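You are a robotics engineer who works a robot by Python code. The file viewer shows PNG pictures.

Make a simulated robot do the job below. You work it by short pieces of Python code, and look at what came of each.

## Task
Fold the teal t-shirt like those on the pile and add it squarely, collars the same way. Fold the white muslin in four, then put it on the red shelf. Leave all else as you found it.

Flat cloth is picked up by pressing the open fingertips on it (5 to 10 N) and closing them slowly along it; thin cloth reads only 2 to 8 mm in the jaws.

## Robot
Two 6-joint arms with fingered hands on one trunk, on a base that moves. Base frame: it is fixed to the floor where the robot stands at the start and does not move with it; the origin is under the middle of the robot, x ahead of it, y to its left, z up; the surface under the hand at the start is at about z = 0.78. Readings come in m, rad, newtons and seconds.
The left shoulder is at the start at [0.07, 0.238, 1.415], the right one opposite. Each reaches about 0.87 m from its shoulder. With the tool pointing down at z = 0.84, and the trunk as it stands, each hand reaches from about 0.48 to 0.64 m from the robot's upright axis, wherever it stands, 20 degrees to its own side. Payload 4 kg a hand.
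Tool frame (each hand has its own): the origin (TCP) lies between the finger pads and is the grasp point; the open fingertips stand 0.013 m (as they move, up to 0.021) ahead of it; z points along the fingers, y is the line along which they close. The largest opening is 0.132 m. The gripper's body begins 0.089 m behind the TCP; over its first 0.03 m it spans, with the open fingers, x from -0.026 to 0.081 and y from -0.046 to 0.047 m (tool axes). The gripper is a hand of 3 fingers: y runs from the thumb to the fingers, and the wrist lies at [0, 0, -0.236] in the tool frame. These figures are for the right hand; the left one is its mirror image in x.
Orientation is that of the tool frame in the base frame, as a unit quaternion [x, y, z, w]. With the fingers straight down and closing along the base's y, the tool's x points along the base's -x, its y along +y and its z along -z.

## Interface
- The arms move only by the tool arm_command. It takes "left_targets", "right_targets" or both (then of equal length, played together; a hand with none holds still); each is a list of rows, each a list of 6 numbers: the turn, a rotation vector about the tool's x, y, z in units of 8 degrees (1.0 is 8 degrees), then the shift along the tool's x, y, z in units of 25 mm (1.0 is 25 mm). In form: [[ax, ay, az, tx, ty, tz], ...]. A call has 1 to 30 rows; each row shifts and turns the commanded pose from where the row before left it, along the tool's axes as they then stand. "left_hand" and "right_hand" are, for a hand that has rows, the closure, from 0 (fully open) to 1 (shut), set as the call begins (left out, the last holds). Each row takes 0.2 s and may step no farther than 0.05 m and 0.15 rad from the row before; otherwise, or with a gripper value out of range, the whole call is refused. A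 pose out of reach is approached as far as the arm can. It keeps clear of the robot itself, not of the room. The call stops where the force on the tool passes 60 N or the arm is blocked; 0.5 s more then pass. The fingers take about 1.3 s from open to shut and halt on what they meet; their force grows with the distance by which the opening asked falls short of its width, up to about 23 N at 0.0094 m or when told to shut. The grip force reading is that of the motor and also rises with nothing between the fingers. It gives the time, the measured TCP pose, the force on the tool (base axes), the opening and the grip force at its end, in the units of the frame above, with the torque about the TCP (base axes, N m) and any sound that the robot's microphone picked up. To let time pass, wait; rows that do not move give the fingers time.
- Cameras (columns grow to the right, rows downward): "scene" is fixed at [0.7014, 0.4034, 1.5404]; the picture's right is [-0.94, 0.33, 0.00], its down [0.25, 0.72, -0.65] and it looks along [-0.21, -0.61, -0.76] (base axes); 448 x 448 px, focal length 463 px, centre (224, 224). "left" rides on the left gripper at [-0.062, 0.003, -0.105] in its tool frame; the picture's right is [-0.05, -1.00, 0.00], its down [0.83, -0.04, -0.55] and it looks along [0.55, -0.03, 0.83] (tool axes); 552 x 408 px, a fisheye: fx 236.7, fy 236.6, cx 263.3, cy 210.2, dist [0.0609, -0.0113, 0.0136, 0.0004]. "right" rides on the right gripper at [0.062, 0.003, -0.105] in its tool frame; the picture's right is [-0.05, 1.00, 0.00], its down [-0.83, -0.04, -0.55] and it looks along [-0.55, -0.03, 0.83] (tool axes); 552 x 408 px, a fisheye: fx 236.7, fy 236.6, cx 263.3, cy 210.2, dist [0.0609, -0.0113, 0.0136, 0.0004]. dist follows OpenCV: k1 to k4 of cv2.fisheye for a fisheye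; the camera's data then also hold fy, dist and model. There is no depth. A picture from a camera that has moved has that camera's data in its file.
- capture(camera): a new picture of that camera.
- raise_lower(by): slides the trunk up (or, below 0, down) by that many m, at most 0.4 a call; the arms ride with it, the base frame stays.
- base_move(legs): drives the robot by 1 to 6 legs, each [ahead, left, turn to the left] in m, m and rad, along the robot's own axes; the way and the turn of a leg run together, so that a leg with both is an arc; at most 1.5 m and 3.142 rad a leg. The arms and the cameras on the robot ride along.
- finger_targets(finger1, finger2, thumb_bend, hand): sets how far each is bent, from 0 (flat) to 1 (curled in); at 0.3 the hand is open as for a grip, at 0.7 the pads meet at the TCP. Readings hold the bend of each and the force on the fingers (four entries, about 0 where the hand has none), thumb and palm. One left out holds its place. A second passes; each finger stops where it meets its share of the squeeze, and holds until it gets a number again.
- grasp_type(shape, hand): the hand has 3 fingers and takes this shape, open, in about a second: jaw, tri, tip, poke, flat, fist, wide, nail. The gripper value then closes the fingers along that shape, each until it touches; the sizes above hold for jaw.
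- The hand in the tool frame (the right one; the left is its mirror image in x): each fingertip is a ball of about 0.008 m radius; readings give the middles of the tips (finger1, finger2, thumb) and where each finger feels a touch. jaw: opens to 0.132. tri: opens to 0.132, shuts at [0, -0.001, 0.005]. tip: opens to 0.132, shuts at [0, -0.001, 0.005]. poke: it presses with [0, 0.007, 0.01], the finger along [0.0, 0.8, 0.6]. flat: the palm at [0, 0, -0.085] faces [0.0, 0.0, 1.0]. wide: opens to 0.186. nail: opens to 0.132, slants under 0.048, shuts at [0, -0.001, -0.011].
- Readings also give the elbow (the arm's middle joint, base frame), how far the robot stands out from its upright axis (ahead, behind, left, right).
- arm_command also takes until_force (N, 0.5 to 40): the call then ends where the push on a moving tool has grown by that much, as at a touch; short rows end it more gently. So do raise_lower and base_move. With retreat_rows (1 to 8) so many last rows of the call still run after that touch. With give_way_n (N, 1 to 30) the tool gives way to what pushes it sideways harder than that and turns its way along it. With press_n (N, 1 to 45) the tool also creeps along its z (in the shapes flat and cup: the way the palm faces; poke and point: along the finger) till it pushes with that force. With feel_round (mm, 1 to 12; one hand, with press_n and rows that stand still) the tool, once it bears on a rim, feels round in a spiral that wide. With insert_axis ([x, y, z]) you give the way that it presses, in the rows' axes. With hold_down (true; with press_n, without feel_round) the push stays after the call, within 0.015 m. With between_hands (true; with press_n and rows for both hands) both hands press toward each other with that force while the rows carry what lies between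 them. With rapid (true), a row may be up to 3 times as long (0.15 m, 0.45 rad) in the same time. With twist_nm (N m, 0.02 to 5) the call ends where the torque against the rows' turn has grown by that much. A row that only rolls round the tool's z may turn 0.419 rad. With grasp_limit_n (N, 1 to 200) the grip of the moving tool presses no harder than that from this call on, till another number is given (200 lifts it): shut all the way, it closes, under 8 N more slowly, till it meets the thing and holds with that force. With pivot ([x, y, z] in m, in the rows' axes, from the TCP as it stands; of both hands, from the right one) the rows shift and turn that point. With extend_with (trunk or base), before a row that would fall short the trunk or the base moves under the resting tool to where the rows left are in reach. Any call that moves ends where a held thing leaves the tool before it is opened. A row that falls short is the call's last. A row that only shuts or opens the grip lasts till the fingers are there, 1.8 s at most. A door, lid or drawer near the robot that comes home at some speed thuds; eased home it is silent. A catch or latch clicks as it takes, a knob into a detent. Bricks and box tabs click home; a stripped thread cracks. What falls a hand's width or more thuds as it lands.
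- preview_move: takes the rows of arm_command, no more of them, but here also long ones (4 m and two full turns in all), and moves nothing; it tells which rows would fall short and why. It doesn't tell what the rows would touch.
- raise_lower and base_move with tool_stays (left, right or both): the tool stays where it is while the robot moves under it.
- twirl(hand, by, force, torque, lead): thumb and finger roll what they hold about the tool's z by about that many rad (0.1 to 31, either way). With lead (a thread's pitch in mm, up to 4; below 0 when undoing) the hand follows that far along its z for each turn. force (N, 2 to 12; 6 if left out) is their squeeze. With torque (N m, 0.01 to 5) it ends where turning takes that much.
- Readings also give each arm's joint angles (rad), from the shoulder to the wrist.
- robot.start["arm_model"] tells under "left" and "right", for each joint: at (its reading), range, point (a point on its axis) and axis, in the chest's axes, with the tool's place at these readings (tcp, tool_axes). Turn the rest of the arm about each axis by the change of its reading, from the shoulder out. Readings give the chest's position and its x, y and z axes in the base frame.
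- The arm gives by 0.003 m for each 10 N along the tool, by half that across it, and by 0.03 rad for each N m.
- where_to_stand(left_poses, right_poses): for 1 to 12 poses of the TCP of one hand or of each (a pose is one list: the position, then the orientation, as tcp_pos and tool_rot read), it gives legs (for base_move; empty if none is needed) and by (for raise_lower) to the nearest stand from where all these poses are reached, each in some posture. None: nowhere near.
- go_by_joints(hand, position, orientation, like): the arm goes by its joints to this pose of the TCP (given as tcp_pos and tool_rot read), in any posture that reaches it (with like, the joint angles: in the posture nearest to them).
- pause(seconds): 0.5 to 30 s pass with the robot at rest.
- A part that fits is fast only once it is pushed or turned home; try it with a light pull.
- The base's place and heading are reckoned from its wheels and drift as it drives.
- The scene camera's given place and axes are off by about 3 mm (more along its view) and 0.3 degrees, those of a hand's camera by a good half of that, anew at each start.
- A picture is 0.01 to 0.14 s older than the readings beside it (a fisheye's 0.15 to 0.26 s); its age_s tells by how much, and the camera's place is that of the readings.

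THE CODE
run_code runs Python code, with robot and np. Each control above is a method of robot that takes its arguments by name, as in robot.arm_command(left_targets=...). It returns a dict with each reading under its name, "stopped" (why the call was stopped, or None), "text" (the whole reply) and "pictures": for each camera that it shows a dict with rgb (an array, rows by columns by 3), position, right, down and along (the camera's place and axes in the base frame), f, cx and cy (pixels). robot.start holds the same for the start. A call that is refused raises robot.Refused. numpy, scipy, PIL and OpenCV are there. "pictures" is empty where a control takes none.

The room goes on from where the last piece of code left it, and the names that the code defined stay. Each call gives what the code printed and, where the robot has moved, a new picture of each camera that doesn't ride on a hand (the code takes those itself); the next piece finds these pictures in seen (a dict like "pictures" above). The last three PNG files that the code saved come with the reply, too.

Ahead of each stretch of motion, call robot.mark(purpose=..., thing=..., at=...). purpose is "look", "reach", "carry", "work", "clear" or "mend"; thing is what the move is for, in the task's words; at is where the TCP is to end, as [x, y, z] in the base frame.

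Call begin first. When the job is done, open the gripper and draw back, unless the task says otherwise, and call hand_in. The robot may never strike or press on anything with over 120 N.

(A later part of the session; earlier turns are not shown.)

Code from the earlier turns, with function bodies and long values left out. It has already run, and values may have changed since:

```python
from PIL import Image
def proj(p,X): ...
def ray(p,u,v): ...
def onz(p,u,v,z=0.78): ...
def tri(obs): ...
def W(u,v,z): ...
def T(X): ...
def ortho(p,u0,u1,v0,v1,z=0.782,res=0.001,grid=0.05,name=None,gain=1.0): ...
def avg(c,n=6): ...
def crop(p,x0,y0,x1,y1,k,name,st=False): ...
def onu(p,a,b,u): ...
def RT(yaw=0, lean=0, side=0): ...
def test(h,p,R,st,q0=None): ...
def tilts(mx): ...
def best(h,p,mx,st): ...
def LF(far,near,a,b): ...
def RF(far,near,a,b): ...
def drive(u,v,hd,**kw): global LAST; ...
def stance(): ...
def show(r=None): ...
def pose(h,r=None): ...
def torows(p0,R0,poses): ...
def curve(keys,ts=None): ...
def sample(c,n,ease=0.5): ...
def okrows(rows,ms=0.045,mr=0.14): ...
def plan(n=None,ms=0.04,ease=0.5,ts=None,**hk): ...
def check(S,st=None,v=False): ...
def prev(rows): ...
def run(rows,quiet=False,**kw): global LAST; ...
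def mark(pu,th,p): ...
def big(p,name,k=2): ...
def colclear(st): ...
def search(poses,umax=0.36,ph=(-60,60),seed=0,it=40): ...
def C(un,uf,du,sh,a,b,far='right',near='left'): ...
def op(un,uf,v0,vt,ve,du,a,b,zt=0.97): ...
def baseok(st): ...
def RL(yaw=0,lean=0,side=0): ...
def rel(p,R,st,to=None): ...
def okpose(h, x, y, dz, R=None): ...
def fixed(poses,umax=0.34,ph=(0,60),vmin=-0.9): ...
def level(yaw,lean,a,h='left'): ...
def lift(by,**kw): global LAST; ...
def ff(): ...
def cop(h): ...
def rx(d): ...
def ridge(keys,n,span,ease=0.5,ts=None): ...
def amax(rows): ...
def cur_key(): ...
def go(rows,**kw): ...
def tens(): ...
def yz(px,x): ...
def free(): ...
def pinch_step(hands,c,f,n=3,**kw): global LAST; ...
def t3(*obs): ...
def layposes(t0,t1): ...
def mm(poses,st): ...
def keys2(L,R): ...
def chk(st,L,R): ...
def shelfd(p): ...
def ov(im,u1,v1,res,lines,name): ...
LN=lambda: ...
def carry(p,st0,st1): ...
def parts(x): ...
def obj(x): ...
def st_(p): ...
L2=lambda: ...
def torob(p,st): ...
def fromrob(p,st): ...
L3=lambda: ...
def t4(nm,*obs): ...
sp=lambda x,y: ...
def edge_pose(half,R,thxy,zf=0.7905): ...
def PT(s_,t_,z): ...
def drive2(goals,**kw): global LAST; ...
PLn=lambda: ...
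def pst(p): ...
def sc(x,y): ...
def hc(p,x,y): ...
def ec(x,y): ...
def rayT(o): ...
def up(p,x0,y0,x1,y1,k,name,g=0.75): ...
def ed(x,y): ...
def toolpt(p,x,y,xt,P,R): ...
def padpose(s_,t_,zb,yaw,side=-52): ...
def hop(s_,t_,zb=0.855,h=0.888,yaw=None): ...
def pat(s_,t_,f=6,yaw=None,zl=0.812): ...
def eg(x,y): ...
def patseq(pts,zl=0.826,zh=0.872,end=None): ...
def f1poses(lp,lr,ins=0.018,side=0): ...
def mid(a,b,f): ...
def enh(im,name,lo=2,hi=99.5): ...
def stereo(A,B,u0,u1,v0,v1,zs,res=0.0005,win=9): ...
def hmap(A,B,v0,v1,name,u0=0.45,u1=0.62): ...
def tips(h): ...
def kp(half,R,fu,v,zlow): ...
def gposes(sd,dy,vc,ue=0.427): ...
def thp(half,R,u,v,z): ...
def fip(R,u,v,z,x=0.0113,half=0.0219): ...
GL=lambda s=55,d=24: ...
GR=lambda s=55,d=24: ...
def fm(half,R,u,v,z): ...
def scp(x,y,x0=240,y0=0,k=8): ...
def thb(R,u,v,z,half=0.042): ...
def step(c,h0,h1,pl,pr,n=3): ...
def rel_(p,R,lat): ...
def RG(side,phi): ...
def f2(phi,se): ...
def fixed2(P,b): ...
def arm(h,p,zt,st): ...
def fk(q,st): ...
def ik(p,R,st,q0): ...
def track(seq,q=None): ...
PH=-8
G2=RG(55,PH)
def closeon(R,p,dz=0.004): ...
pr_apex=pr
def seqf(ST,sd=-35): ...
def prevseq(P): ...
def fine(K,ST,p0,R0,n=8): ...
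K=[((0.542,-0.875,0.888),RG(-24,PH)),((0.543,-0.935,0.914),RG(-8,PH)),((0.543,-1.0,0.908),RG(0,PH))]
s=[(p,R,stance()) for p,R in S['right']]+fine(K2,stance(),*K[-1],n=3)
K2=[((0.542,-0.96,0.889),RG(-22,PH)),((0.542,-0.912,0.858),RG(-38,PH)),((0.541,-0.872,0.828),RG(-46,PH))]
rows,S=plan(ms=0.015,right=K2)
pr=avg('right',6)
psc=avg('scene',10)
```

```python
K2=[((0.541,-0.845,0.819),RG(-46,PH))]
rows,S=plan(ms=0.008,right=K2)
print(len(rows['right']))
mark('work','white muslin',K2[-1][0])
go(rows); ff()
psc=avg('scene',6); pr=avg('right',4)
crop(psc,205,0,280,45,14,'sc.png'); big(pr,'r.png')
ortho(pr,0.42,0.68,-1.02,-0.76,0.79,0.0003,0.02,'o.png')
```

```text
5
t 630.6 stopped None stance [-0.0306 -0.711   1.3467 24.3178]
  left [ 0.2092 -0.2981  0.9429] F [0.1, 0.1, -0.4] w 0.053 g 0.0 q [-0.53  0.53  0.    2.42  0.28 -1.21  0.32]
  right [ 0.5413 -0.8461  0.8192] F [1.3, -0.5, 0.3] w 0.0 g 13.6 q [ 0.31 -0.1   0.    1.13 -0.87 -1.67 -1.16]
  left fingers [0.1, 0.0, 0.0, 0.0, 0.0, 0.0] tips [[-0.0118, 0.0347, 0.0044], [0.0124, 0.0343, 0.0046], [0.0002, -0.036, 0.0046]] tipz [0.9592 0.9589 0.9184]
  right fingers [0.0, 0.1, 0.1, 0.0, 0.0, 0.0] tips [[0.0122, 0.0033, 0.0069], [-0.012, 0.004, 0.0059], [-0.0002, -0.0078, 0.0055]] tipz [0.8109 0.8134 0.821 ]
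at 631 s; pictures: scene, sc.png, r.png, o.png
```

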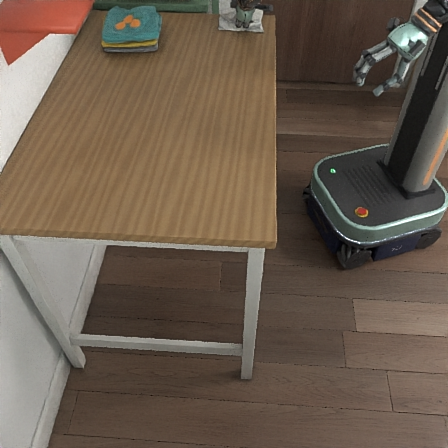

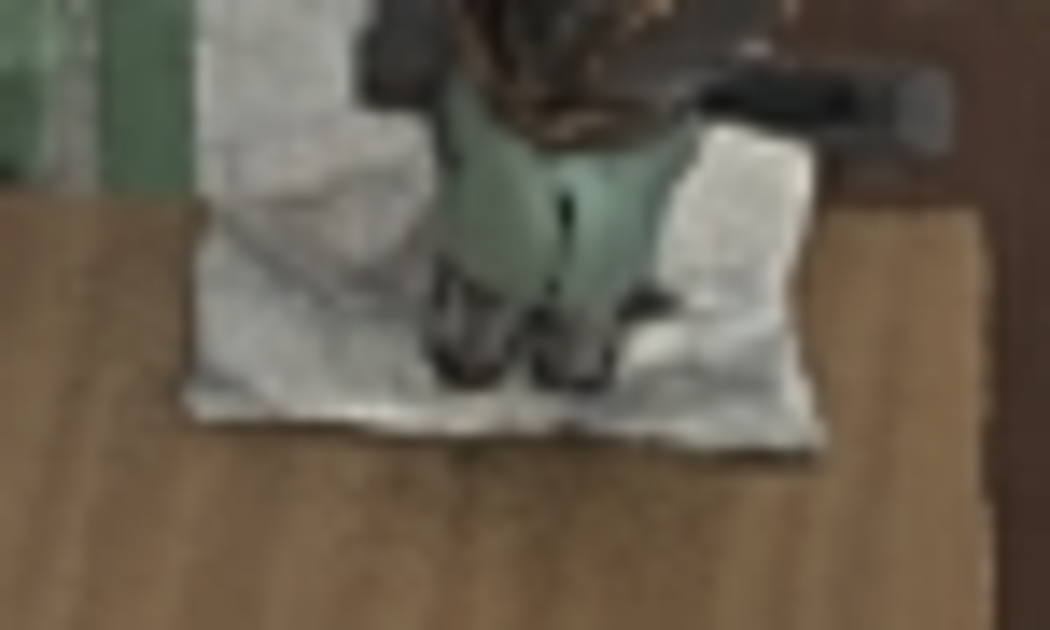

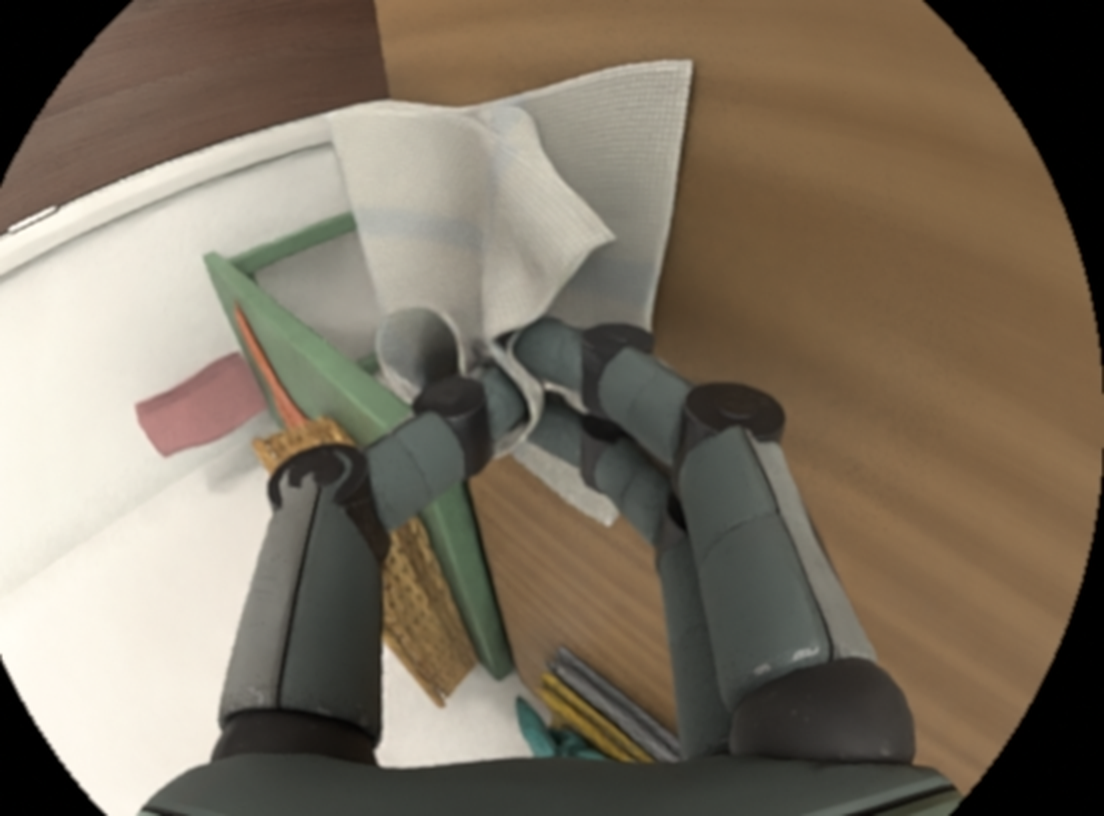

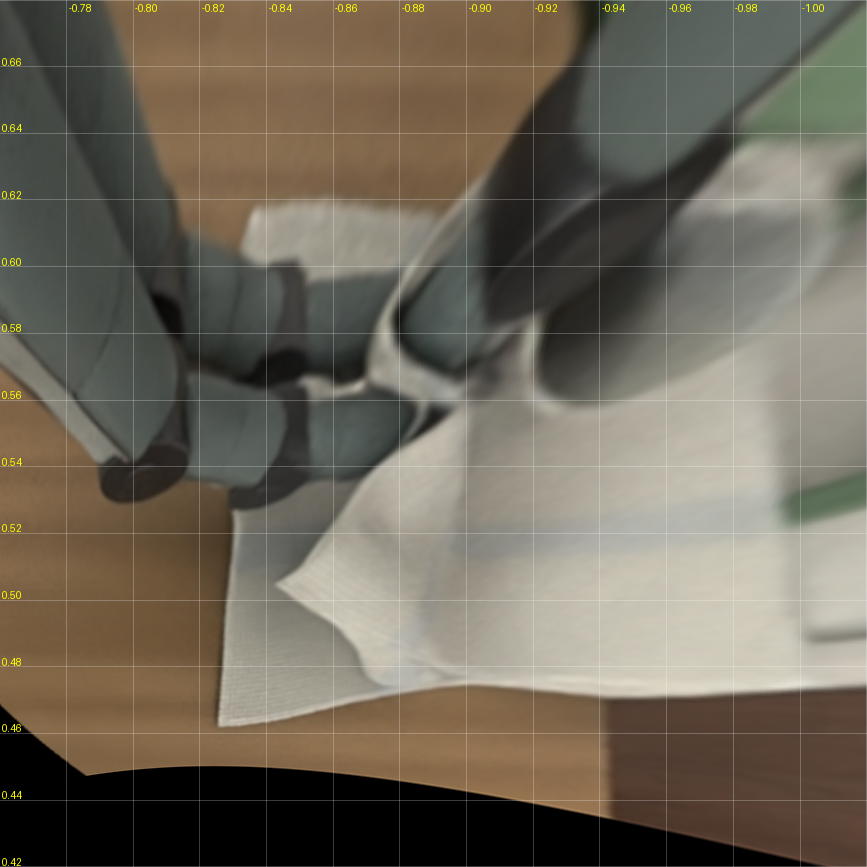

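```python
p,R=pose('right')
p1=p-0.008*R[:,1]
K=[(p1+np.array([0.006,0.022,0.002]),R),(np.array([0.555,-0.80,0.842]),RG(-40,PH)),(np.array([0.555,-0.80,0.885]),RG(-25,PH))]
prevseq(K)
mark('clear','white muslin',K[-1][0])
go({'right':torows(p,R,[(p-0.003*R[:,1],R),(p-0.006*R[:,1],R),(p1,R),(p1,R)])},right_hand=0.82,quiet=True)
rows,S=plan(ms=0.012,right=K)
print(len(rows['right']))
go(rows); ff()
psc=avg('scene',6); pr=avg('right',4)
crop(psc,205,0,280,45,14,'sc.png'); big(pr,'r.png')
ortho(pr,0.42,0.68,-1.02,-0.76,0.79,0.0003,0.02,'o.png')
```

```text
every row is in reach
right fingertips at the last pose, as now bent (base frame): [[0.188, -0.949, 0.876], [0.211, -0.956, 0.879], [0.196, -0.962, 0.883]]
17
t 635.6 stopped None stance [-0.0306 -0.711   1.3467 24.3178]
  left [ 0.2092 -0.2984  0.943 ] F [0.2, 0.3, 0.0] w 0.053 g 0.0 q [-0.53  0.53  0.    2.42  0.28 -1.21  0.32]
  right [ 0.5553 -0.7998  0.8853] F [1.9, -0.5, -0.2] w 0.0245 g 0.0 q [ 0.31 -0.06  0.    1.5  -0.53 -1.83 -1.3 ]
  left fingers [0.1, 0.1, 0.1, 0.0, 0.1, 0.0] tips [[-0.0118, 0.0347, 0.0044], [0.0124, 0.0343, 0.0046], [0.0002, -0.036, 0.0046]] tipz [0.9593 0.959  0.9185]
  right fingers [0.1, 0.1, 0.0, 0.1, 0.1, 0.1] tips [[0.0121, 0.0201, 0.0059], [-0.012, 0.0196, 0.0046], [0.0007, -0.0204, 0.0042]] tipz [0.8699 0.8743 0.8902]
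at 636 s; pictures: scene, sc.png, r.png, o.png
```

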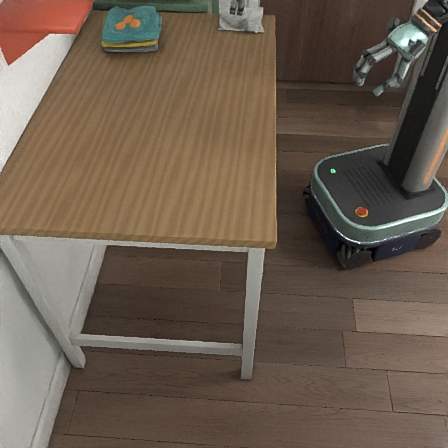

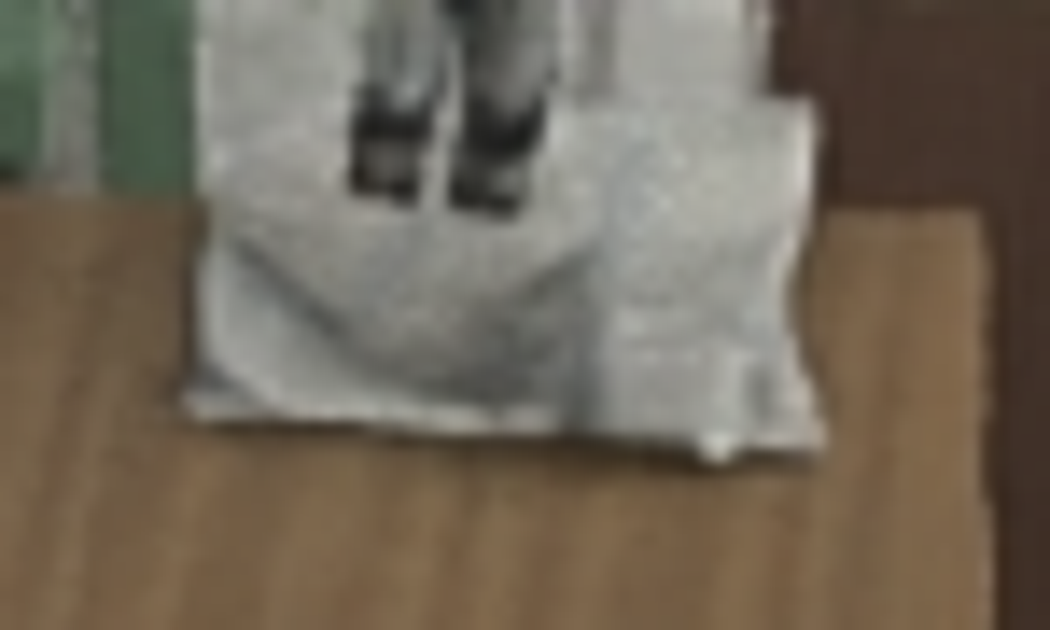

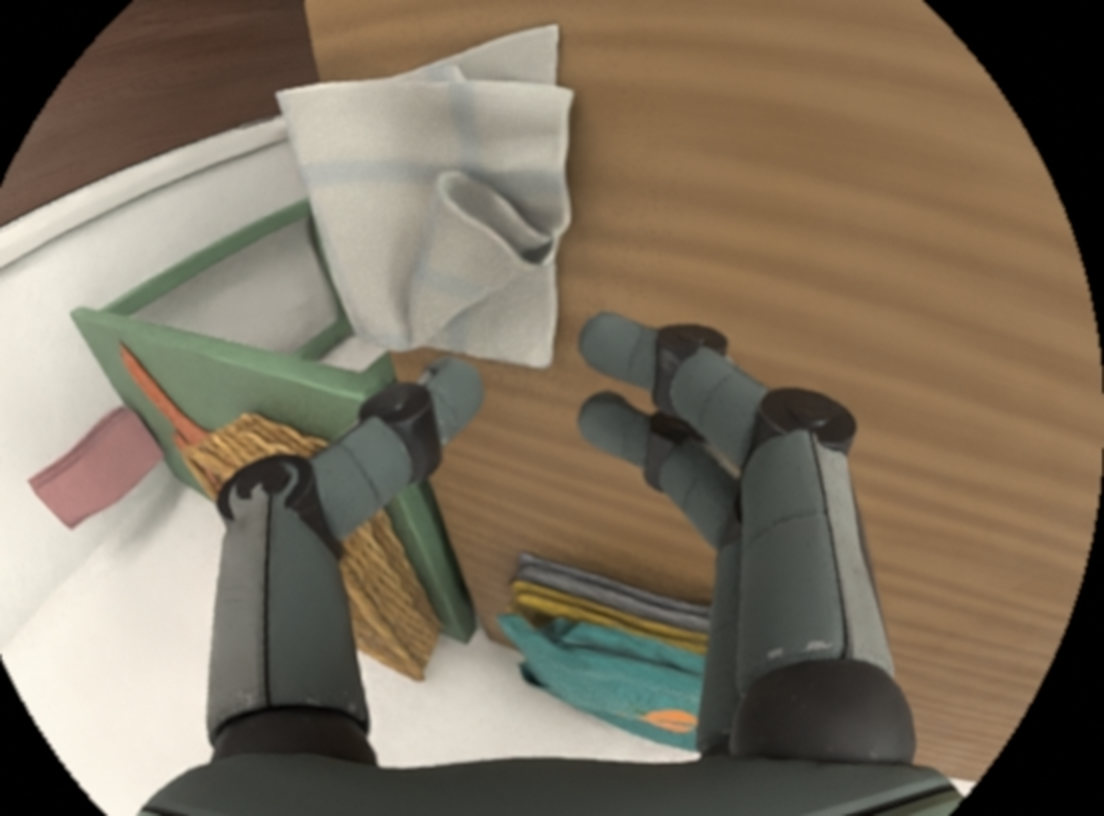

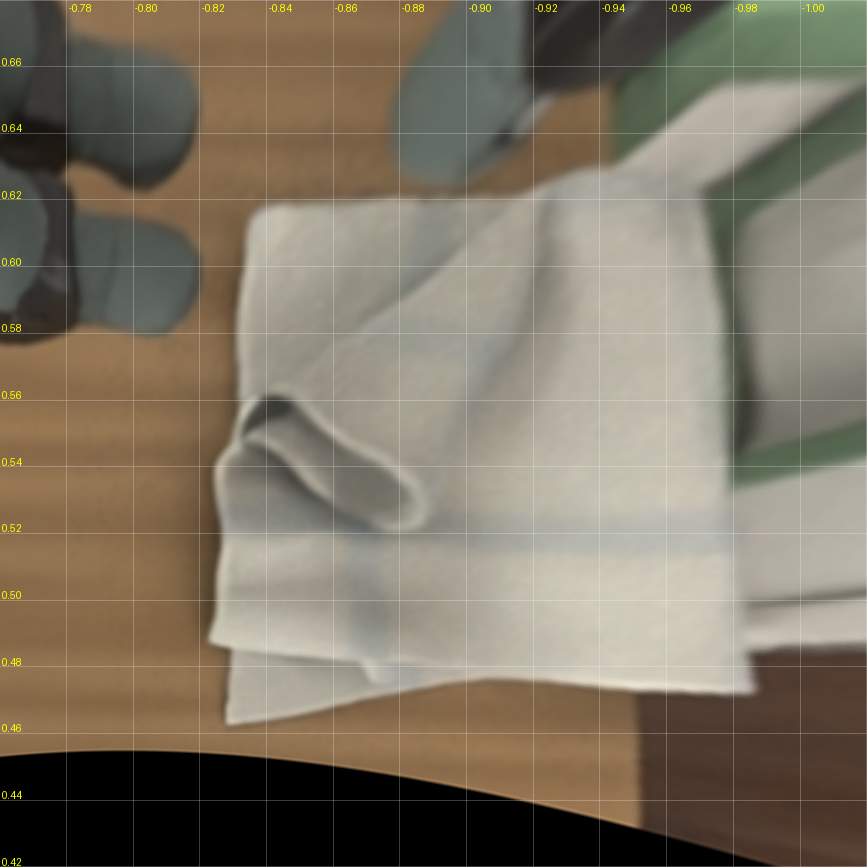

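```python
pr_sq=pr
K=[((0.550,-0.90,0.90),RG(12,PH)),((0.546,-0.985,0.86),RG(45,PH)),thb(G2,0.545,-1.025,0.775)]
print(K[-1][0])
rows,S=plan(ms=0.03,right=K)
print(len(rows['right'])); print(np.round(track([(p,R,stance()) for p,R in S['right']])[::3],2))
print([np.round(p+R@np.array([0,-0.042,0.004]),3)[1:].tolist() for p,R in S['right']])
mark('reach','white muslin',(0.545,-0.970,0.792))
go(rows,right_hand=0.5); ff()
psc=avg('scene',6); pr=avg('right',4)
crop(psc,205,0,280,45,14,'sc.png'); big(pr,'r.png')
```

```text
[ 0.5444 -1.0042  0.8117]
13
[[ 0.29  0.01  0.    1.56 -0.41 -1.85 -1.29]
 [ 0.15  0.38  0.    1.76  0.26 -1.81 -1.12]
 [-0.16  0.95  0.    1.72  1.15 -1.22 -1.05]
 [-0.27  1.02  0.    1.31  1.9  -1.02 -1.71]
 [ 0.16  0.78  0.    0.52  1.91 -1.42 -2.24]]
[[-0.85, 0.901], [-0.864, 0.902], [-0.881, 0.901], [-0.899, 0.898], [-0.918, 0.894], [-0.938, 0.888], [-0.957, 0.881], [-0.975, 0.869], [-0.991, 0.854], [-1.005, 0.839], [-1.014, 0.823], [-1.021, 0.798], [-1.025, 0.775]]
t 638.7 stopped None stance [-0.0306 -0.7111  1.3467 24.3178]
  left [ 0.2104 -0.2989  0.943 ] F [0.0, -0.1, -0.5] w 0.053 g 0.2 q [-0.53  0.53  0.    2.41  0.28 -1.21  0.32]
  right [ 0.5447 -1.0039  0.8109] F [3.0, -0.1, -1.6] w 0.0657 g 0.1 q [ 0.15  0.78  0.    0.54  1.91 -1.42 -2.24]
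  left fingers [0.0, 0.0, 0.0, 0.0, 0.1, 0.0] tips [[-0.0118, 0.0347, 0.0044], [0.0124, 0.0343, 0.0046], [0.0002, -0.036, 0.0046]] tipz [0.9593 0.9589 0.9186]
  right fingers [0.1, 0.0, 0.0, 0.1, 0.0, 0.0] tips [[0.0121, 0.0412, 0.0053], [-0.0113, 0.0414, 0.0051], [-0.0005, -0.0412, 0.0044]] tipz [0.8408 0.8429 0.7746]
at 639 s; pictures: scene, sc.png, r.png
```

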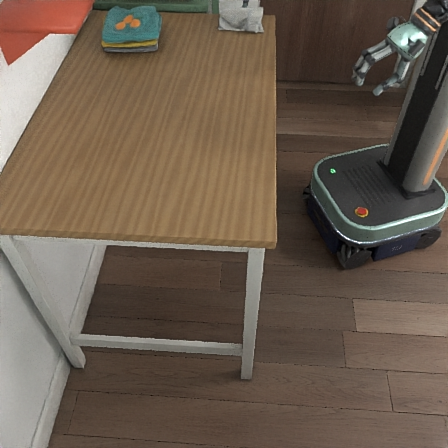

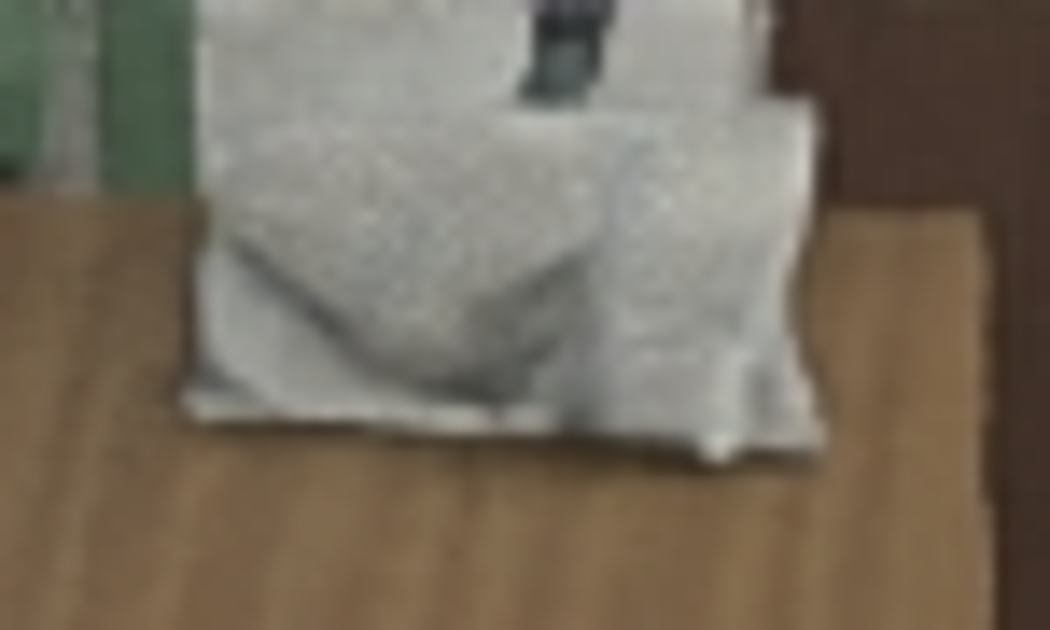

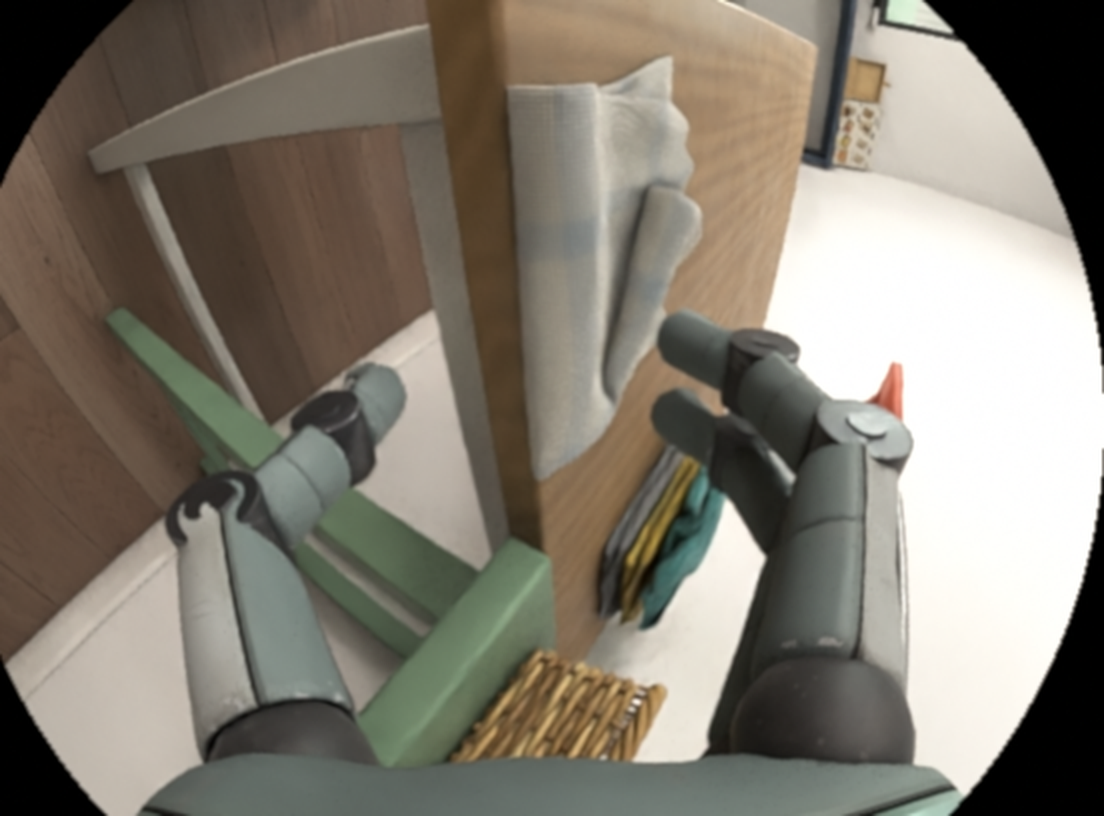

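```python
pr_cr=pr
def ray(p,x,y):
    X=T(onz(p,x,y,0.70)); C=T(p['position']); return C,(X-C)/np.linalg.norm(X-C)
def sect(p,pts,u):
    # plane through camera & two silhouette points -> line in (v,z) at given u
    C,d1=ray(*hc(p,*pts[0])); _,d2=ray(*hc(p,*pts[1])); n=np.cross(d1,d2)
    return lambda z: C[1]-(n[0]*(u-C[0])+n[2]*(z-C[2]))/n[1]
for u in (0.475,0.545,0.615):
    L=dict(sq=sect(pr_sq,((283,110),(345,310)),u),low=sect(pr_cr,((510,90),(533,460)),u),up=sect(pr_cr,((598,90),(600,380)),u),edge=sect(pr_cr,((500,20),(543,530)),u),bot=sect(pr_cr,((432,30),(508,530)),u))
    print(u,{k:[round(f(z),4) for z in (0.755,0.78,0.79,0.80,0.81)] for k,f in L.items()})
print(t3(hc(pr_cr,597,84),hc(pr_sq,277,93)))
crop(pr,230,20,370,260,4,'r.png')
```

```text
Traceback (most recent call last):
  File "code274", line 3, in ray
    X=T(onz(p,x,y,0.70)); C=T(p['position']); return C,(X-C)/np.linalg.norm(X-C)
        ~~~^^^^^^^^^^^^
  File "code2", line 26, in onz
    d=ray(p,u,v); return p['position']+d*(z-p['position'][2])/d[2]
  File "code274", line 3, in ray
    X=T(onz(p,x,y,0.70)); C=T(p['position']); return C,(X-C)/np.linalg.norm(X-C)
        ~~~^^^^^^^^^^^^
  File "code2", line 26, in onz
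    d=ray(p,u,v); return p['position']+d*(z-p['position'][2])/d[2]
RecursionError: maximum recursion depth exceeded
at 639 s; pictures: none, as the robot has not moved
```

```python
def ray(p,x,y):
    if p.get('dist') is not None:
        K=np.array([[p['f'],0,p['cx']],[0,p.get('fy',p['f']),p['cy']],[0,0,1.]])
        xd=(x-p['cx'])/p['f']; yd=(y-p['cy'])/p.get('fy',p['f']); td=np.hypot(xd,yd); k=p['dist']; t=td
        for _ in range(20):
            t-=(t*(1+k[0]*t**2+k[1]*t**4+k[2]*t**6+k[3]*t**8)-td)/(1+3*k[0]*t**2+5*k[1]*t**4+7*k[2]*t**6+9*k[3]*t**8)
        s=np.sin(t)/max(td,1e-9); c=np.array([xd*s,yd*s,np.cos(t)])
    else:
        c=np.array([(x-p['cx'])/p['f'],(y-p['cy'])/p['f'],1.])
    d=c[0]*np.array(p['right'])+c[1]*np.array(p['down'])+c[2]*np.array(p['along']); return d/np.linalg.norm(d)
print(np.round(T(onz(*hc(pr_apex,798,60),0.784)),4),'(was 0.4572 -0.681)')
def cray(p,x,y):
    C=T(p['position']); return C,T(p['position']+ray(p,x,y))-C
def sect(p,pts,u):
    C,d1=cray(*hc(p,*pts[0])); _,d2=cray(*hc(p,*pts[1])); n=np.cross(d1,d2)
    return lambda z: C[1]-(n[0]*(u-C[0])+n[2]*(z-C[2]))/n[1]
for u in (0.475,0.545,0.615):
    L=dict(sq=sect(pr_sq,((283,110),(345,310)),u),low=sect(pr_cr,((510,90),(533,460)),u),up=sect(pr_cr,((598,90),(600,380)),u),edge=sect(pr_cr,((500,20),(543,530)),u),bot=sect(pr_cr,((432,30),(508,530)),u))
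    print(u,{k:[round(float(f(z)),4) for z in (0.755,0.78,0.79,0.80,0.81)] for k,f in L.items()})
print(t3(hc(pr_cr,597,84),hc(pr_sq,277,93)))
crop(pr,230,20,370,260,4,'r.png')
```

```text
[ 0.4572 -0.681   0.784 ] (was 0.4572 -0.681)
0.475 {'sq': [-1.0271, -0.9958, -0.9833, -0.9707, -0.9582], 'low': [-0.9269, -0.9609, -0.9745, -0.9881, -1.0016], 'up': [-0.8566, -0.906, -0.9257, -0.9455, -0.9652], 'edge': [-0.9293, -0.9627, -0.976, -0.9894, -1.0027], 'bot': [-0.9633, -0.9892, -0.9995, -1.0099, -1.0202]}
0.545 {'sq': [-1.0216, -0.9902, -0.9777, -0.9651, -0.9526], 'low': [-0.9271, -0.961, -0.9746, -0.9882, -1.0018], 'up': [-0.8521, -0.9015, -0.9212, -0.9409, -0.9607], 'edge': [-0.927, -0.9604, -0.9738, -0.9871, -1.0005], 'bot': [-0.9613, -0.9872, -0.9976, -1.0079, -1.0183]}
0.615 {'sq': [-1.016, -0.9846, -0.9721, -0.9596, -0.947], 'low': [-0.9272, -0.9612, -0.9748, -0.9884, -1.0019], 'up': [-0.8475, -0.8969, -0.9167, -0.9364, -0.9561], 'edge': [-0.9248, -0.9582, -0.9715, -0.9849, -0.9982], 'bot': [-0.9593, -0.9852, -0.9956, -1.006, -1.0163]}
[ 0.4728 -0.9619  0.808 ] [0.0005 0.0005]
[ 0.4728 -0.9619  0.808 ]
at 639 s; pictures: r.png
```

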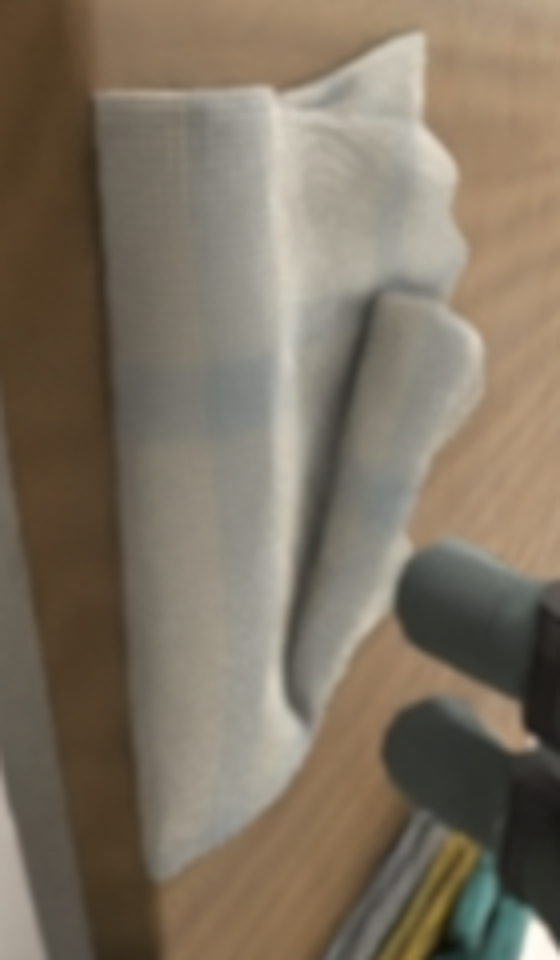

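```python
K=[(fm(0.0413,G2,0.545,-0.950,0.835),G2),(fm(0.0413,G2,0.545,-0.933,0.812),G2)]
rows,S=plan(ms=0.015,right=K)
print([np.round(p+R@np.array([0,-0.042,0.004]),3)[1:].tolist() for p,R in S['right']])
prevseq(K+[(fm(0.0413,G2,0.545,-0.933,0.788),G2)])
mark('reach','white muslin',fm(0.0413,G2,0.545,-0.933,0.795))
go(rows,quiet=True)
p,R=pose('right')
go({'right':torows(p,R,[(fm(0.0413,G2,0.545,-0.933,z),G2) for z in np.linspace(0.812,0.787,11)[1:]])},until_force=3); ff()
psc=avg('scene',6); pr=avg('right',4); psc_p0=psc
crop(psc,205,0,280,45,14,'sc.png'); big(pr,'r.png')
```

```text
[[-1.016, 0.773], [-1.004, 0.77], [-0.993, 0.763], [-0.985, 0.753], [-0.982, 0.744]]
right hand would fall short: row 3 (row 3: the arm is stretched; short by 0.009 m and 0.0 rad; the last pose is in reach with the trunk moved by -0.1 m; with extend_with the robot looks for a place from which the rows are in reach)
right fingertips at the last pose, as now bent (base frame): [[0.126, -1.066, 0.787], [0.147, -1.078, 0.789], [0.117, -1.116, 0.72]]
Traceback (most recent call last):
  File "code276", line 8, in <module>
    go({'right':torows(p,R,[(fm(0.0413,G2,0.545,-0.933,z),G2) for z in np.linspace(0.812,0.787,11)[1:]])},until_force=3); ff()
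    ~~^^^^^^^^^^^^^^^^^^^^^^^^^^^^^^^^^^^^^^^^^^^^^^^^^^^^^^^^^^^^^^^^^^^^^^^^^^^^^^^^^^^^^^^^^^^^^^^^^^^^^^^^^^^^^^^^^^
  File "code41", line 4, in go
    assert t.startswith('every'),t[:500]
           ~~~~~~~~~~~~^^^^^^^^^
AssertionError: right hand would fall short: row 7, 10 (row 7: the arm is stretched; short by 0.003 m and 0.0 rad; the last pose is in reach with the trunk moved by -0.1 m; with extend_with the robot looks for a place from which the rows are in reach)
right fingertips at the last pose, as now bent (base frame): [[0.127, -1.066, 0.786], [0.148, -1.078, 0.788], [0.118, -1.117, 0.719]]
at 641 s; pictures: scene
```

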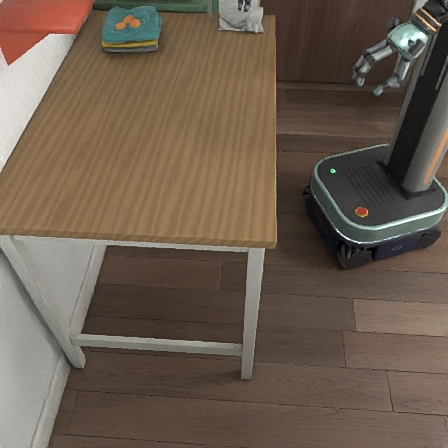

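```python
show(); st=stance(); p,R=pose('right')
st2=st.copy(); st2[2]-=0.06
Q=track([(p,R,st+(st2-st)*f) for f in (0.25,0.5,0.75,1)]+[(fm(0.0413,G2,0.545,-0.933,0.788),G2,st2),(fm(0.0413,G2,0.545,-0.958,0.788),G2,st2),(*thb(G2,0.545,-0.99,0.75),st2),(np.array((0.545,-0.97,0.792)),G2,st2)])
print(np.round(Q,2))
assert abs(Q[:,5]).max()<1.95 and abs(Q[:,5]).min()>0.5
lift(-0.06,tool_stays='right')
p,R=pose('right')
go({'right':torows(p,R,[(fm(0.0413,G2,0.545,-0.933,z),G2) for z in np.linspace(0.812,0.787,11)[1:]])},until_force=3); ff()
psc=avg('scene',6); pr=avg('right',4); psc_p0=psc
crop(psc,205,0,280,45,14,'sc.png'); big(pr,'r.png')
```

```text
t 640.8 stopped None stance [-0.0306 -0.711   1.3467 24.3178]
  left [ 0.2096 -0.2991  0.9432] F [0.1, -0.3, -0.2] w 0.053 g 0.1 q [-0.53  0.53  0.    2.41  0.28 -1.21  0.32]
  right [ 0.5432 -0.9608  0.7816] F [2.6, -0.5, -1.2] w 0.0657 g 0.1 q [ 0.16  0.69  0.    0.57  1.86 -1.33 -2.22]
[[ 0.09  0.73  0.    0.68  1.91 -1.31 -2.15]
 [ 0.02  0.76  0.    0.8   1.95 -1.28 -2.09]
 [-0.04  0.8   0.    0.89  1.98 -1.25 -2.04]
 [-0.09  0.84  0.    0.97  2.02 -1.23 -2.  ]
 [ 0.01  0.77  0.    0.82  1.95 -1.28 -2.08]
 [ 0.06  0.79  0.    0.7   1.96 -1.34 -2.15]
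 [-0.08  0.85  0.    0.96  2.04 -1.25 -2.01]
 [-0.1   0.87  0.    0.98  2.05 -1.24 -2.  ]]
t 642.2 stopped None stance [-0.0306 -0.711   1.2865 24.3178]
  left [ 0.2096 -0.2991  0.8839] F [0.4, 0.0, -0.3] w 0.053 g 0.1 q [-0.52  0.53  0.    2.42  0.28 -1.21  0.32]
  right [ 0.544  -0.9614  0.782 ] F [3.1, -0.4, -1.7] w 0.0657 g 0.1 q [-0.09  0.84  0.    0.99  2.02 -1.23 -1.99]
t 644.9 stopped stopped in row 10 (right hand): the force on the tool changed by as much as was asked; the commanded pose now lies on the row's line, as far along as the tool got stance [-0.0306 -0.711   1.2869 24.3178]
  left [ 0.2096 -0.299   0.8836] F [0.3, -0.3, 0.2] w 0.053 g 0.0 q [-0.52  0.53  0.    2.41  0.28 -1.21  0.32]
  right [ 0.5439 -0.9607  0.7594] F [-0.2, 0.2, 1.1] w 0.067 g 0.1 q [-0.    0.78  0.    0.85  1.96 -1.27 -2.07]
  left fingers [0.1, 0.0, 0.0, 0.0, 0.1, 0.0] tips [[-0.0118, 0.0347, 0.0044], [0.0124, 0.0343, 0.0046], [0.0002, -0.036, 0.0046]] tipz [0.8999 0.8996 0.8591]
  right fingers [0.1, 0.0, 0.1, 0.1, 0.0, 0.0] tips [[0.012, 0.0422, 0.005], [-0.0113, 0.0414, 0.0051], [-0.0005, -0.0412, 0.0044]] tipz [0.7902 0.7914 0.7231]
at 645 s; pictures: scene, sc.png, r.png
```

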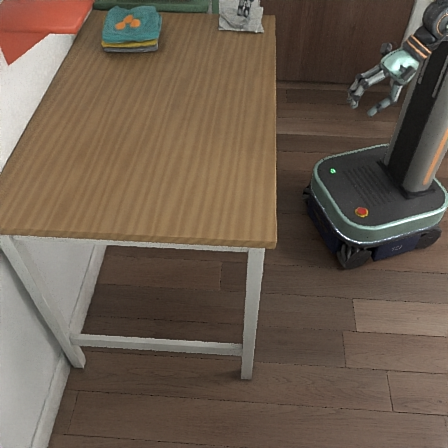

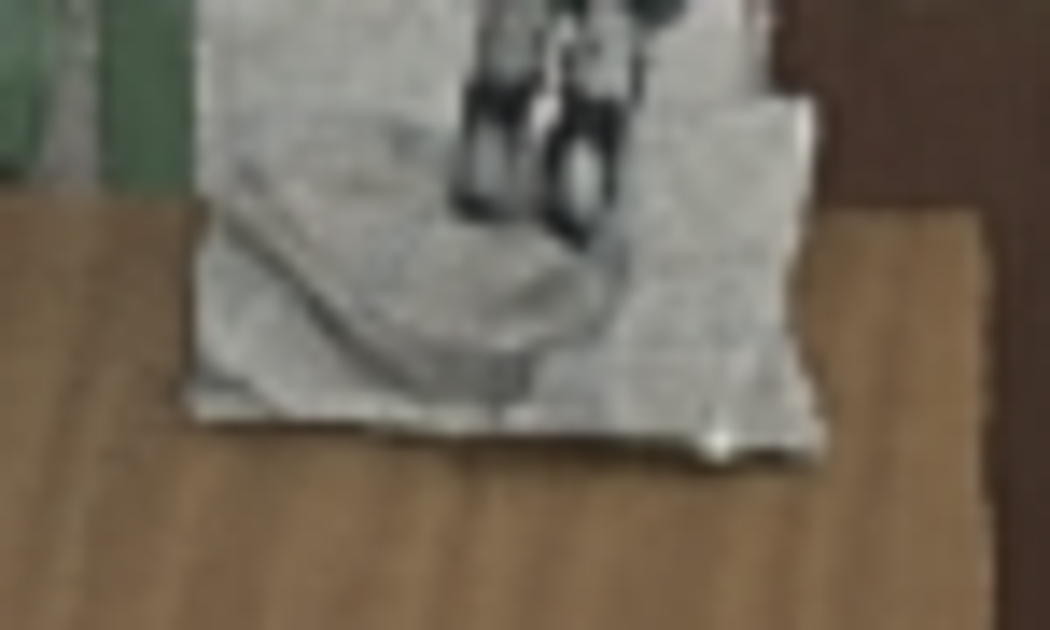

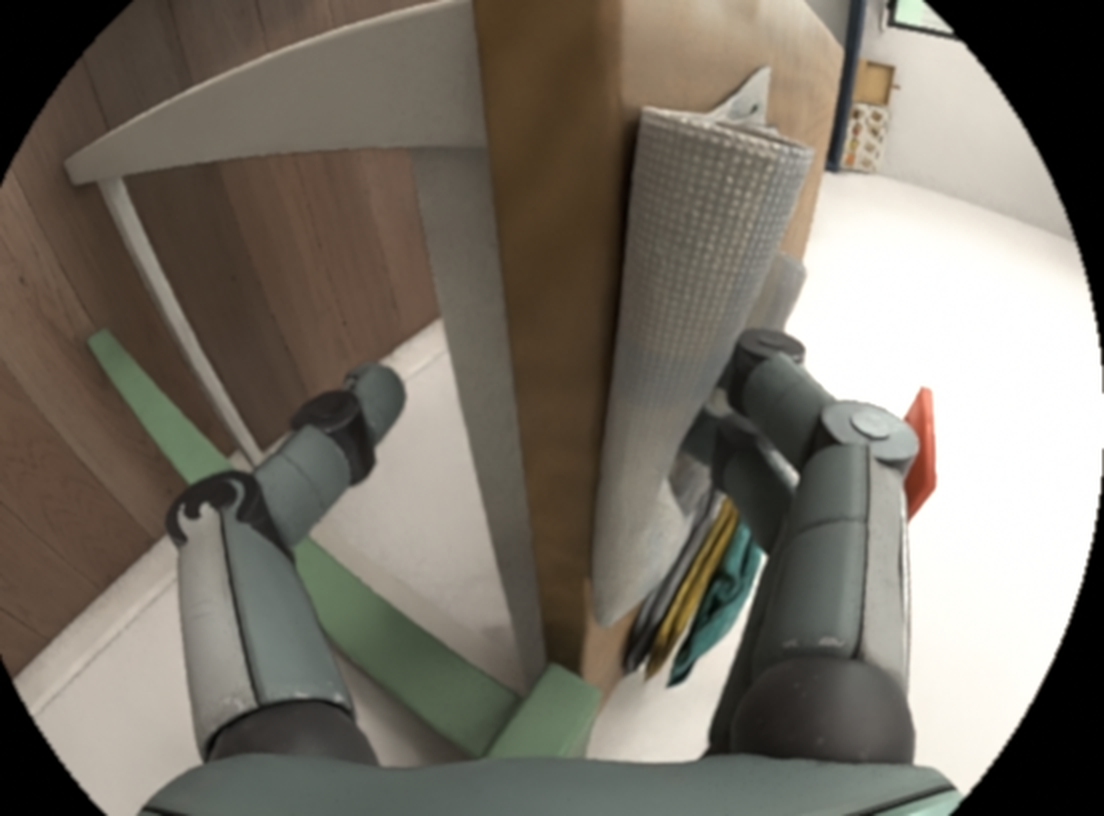

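```python
p,R=pose('right'); pr_p0=pr
mark('work','white muslin',p+np.array([0,-0.024,0]))
go({'right':torows(p,R,[(p+np.array([0,-0.012*f,-0.0005]),R) for f in (0.2,0.5,0.8,1)])}); ff()
psc=avg('scene',6); pr=avg('right',4)
a=crop(psc_p0,205,0,280,45,14,'a.png'); b=crop(psc,205,0,280,45,14,'b.png')
Image.fromarray(np.vstack([np.array(Image.open('a.png')),np.array(Image.open('b.png'))])).save('sc.png'); big(pr,'r.png')
```

```text
t 646.1 stopped None stance [-0.0306 -0.711   1.2869 24.3178]
  left [ 0.2094 -0.2987  0.8835] F [0.0, -0.3, 0.0] w 0.053 g 0.1 q [-0.52  0.53  0.    2.41  0.28 -1.21  0.32]
  right [ 0.5435 -0.9725  0.7588] F [0.5, 1.0, 3.1] w 0.0667 g 0.0 q [ 0.02  0.78  0.    0.8   1.96 -1.3  -2.1 ]
  left fingers [0.0, 0.0, 0.0, 0.0, 0.0, 0.0] tips [[-0.0118, 0.0347, 0.0044], [0.0124, 0.0343, 0.0046], [0.0002, -0.036, 0.0046]] tipz [0.8998 0.8995 0.859 ]
  right fingers [0.0, 0.0, 0.0, 0.1, 0.0, 0.0] tips [[0.012, 0.0422, 0.005], [-0.0124, 0.0417, 0.0045], [-0.0005, -0.0412, 0.0044]] tipz [0.7896 0.7915 0.7225]
at 646 s; pictures: scene, b.png, sc.png, r.png
```

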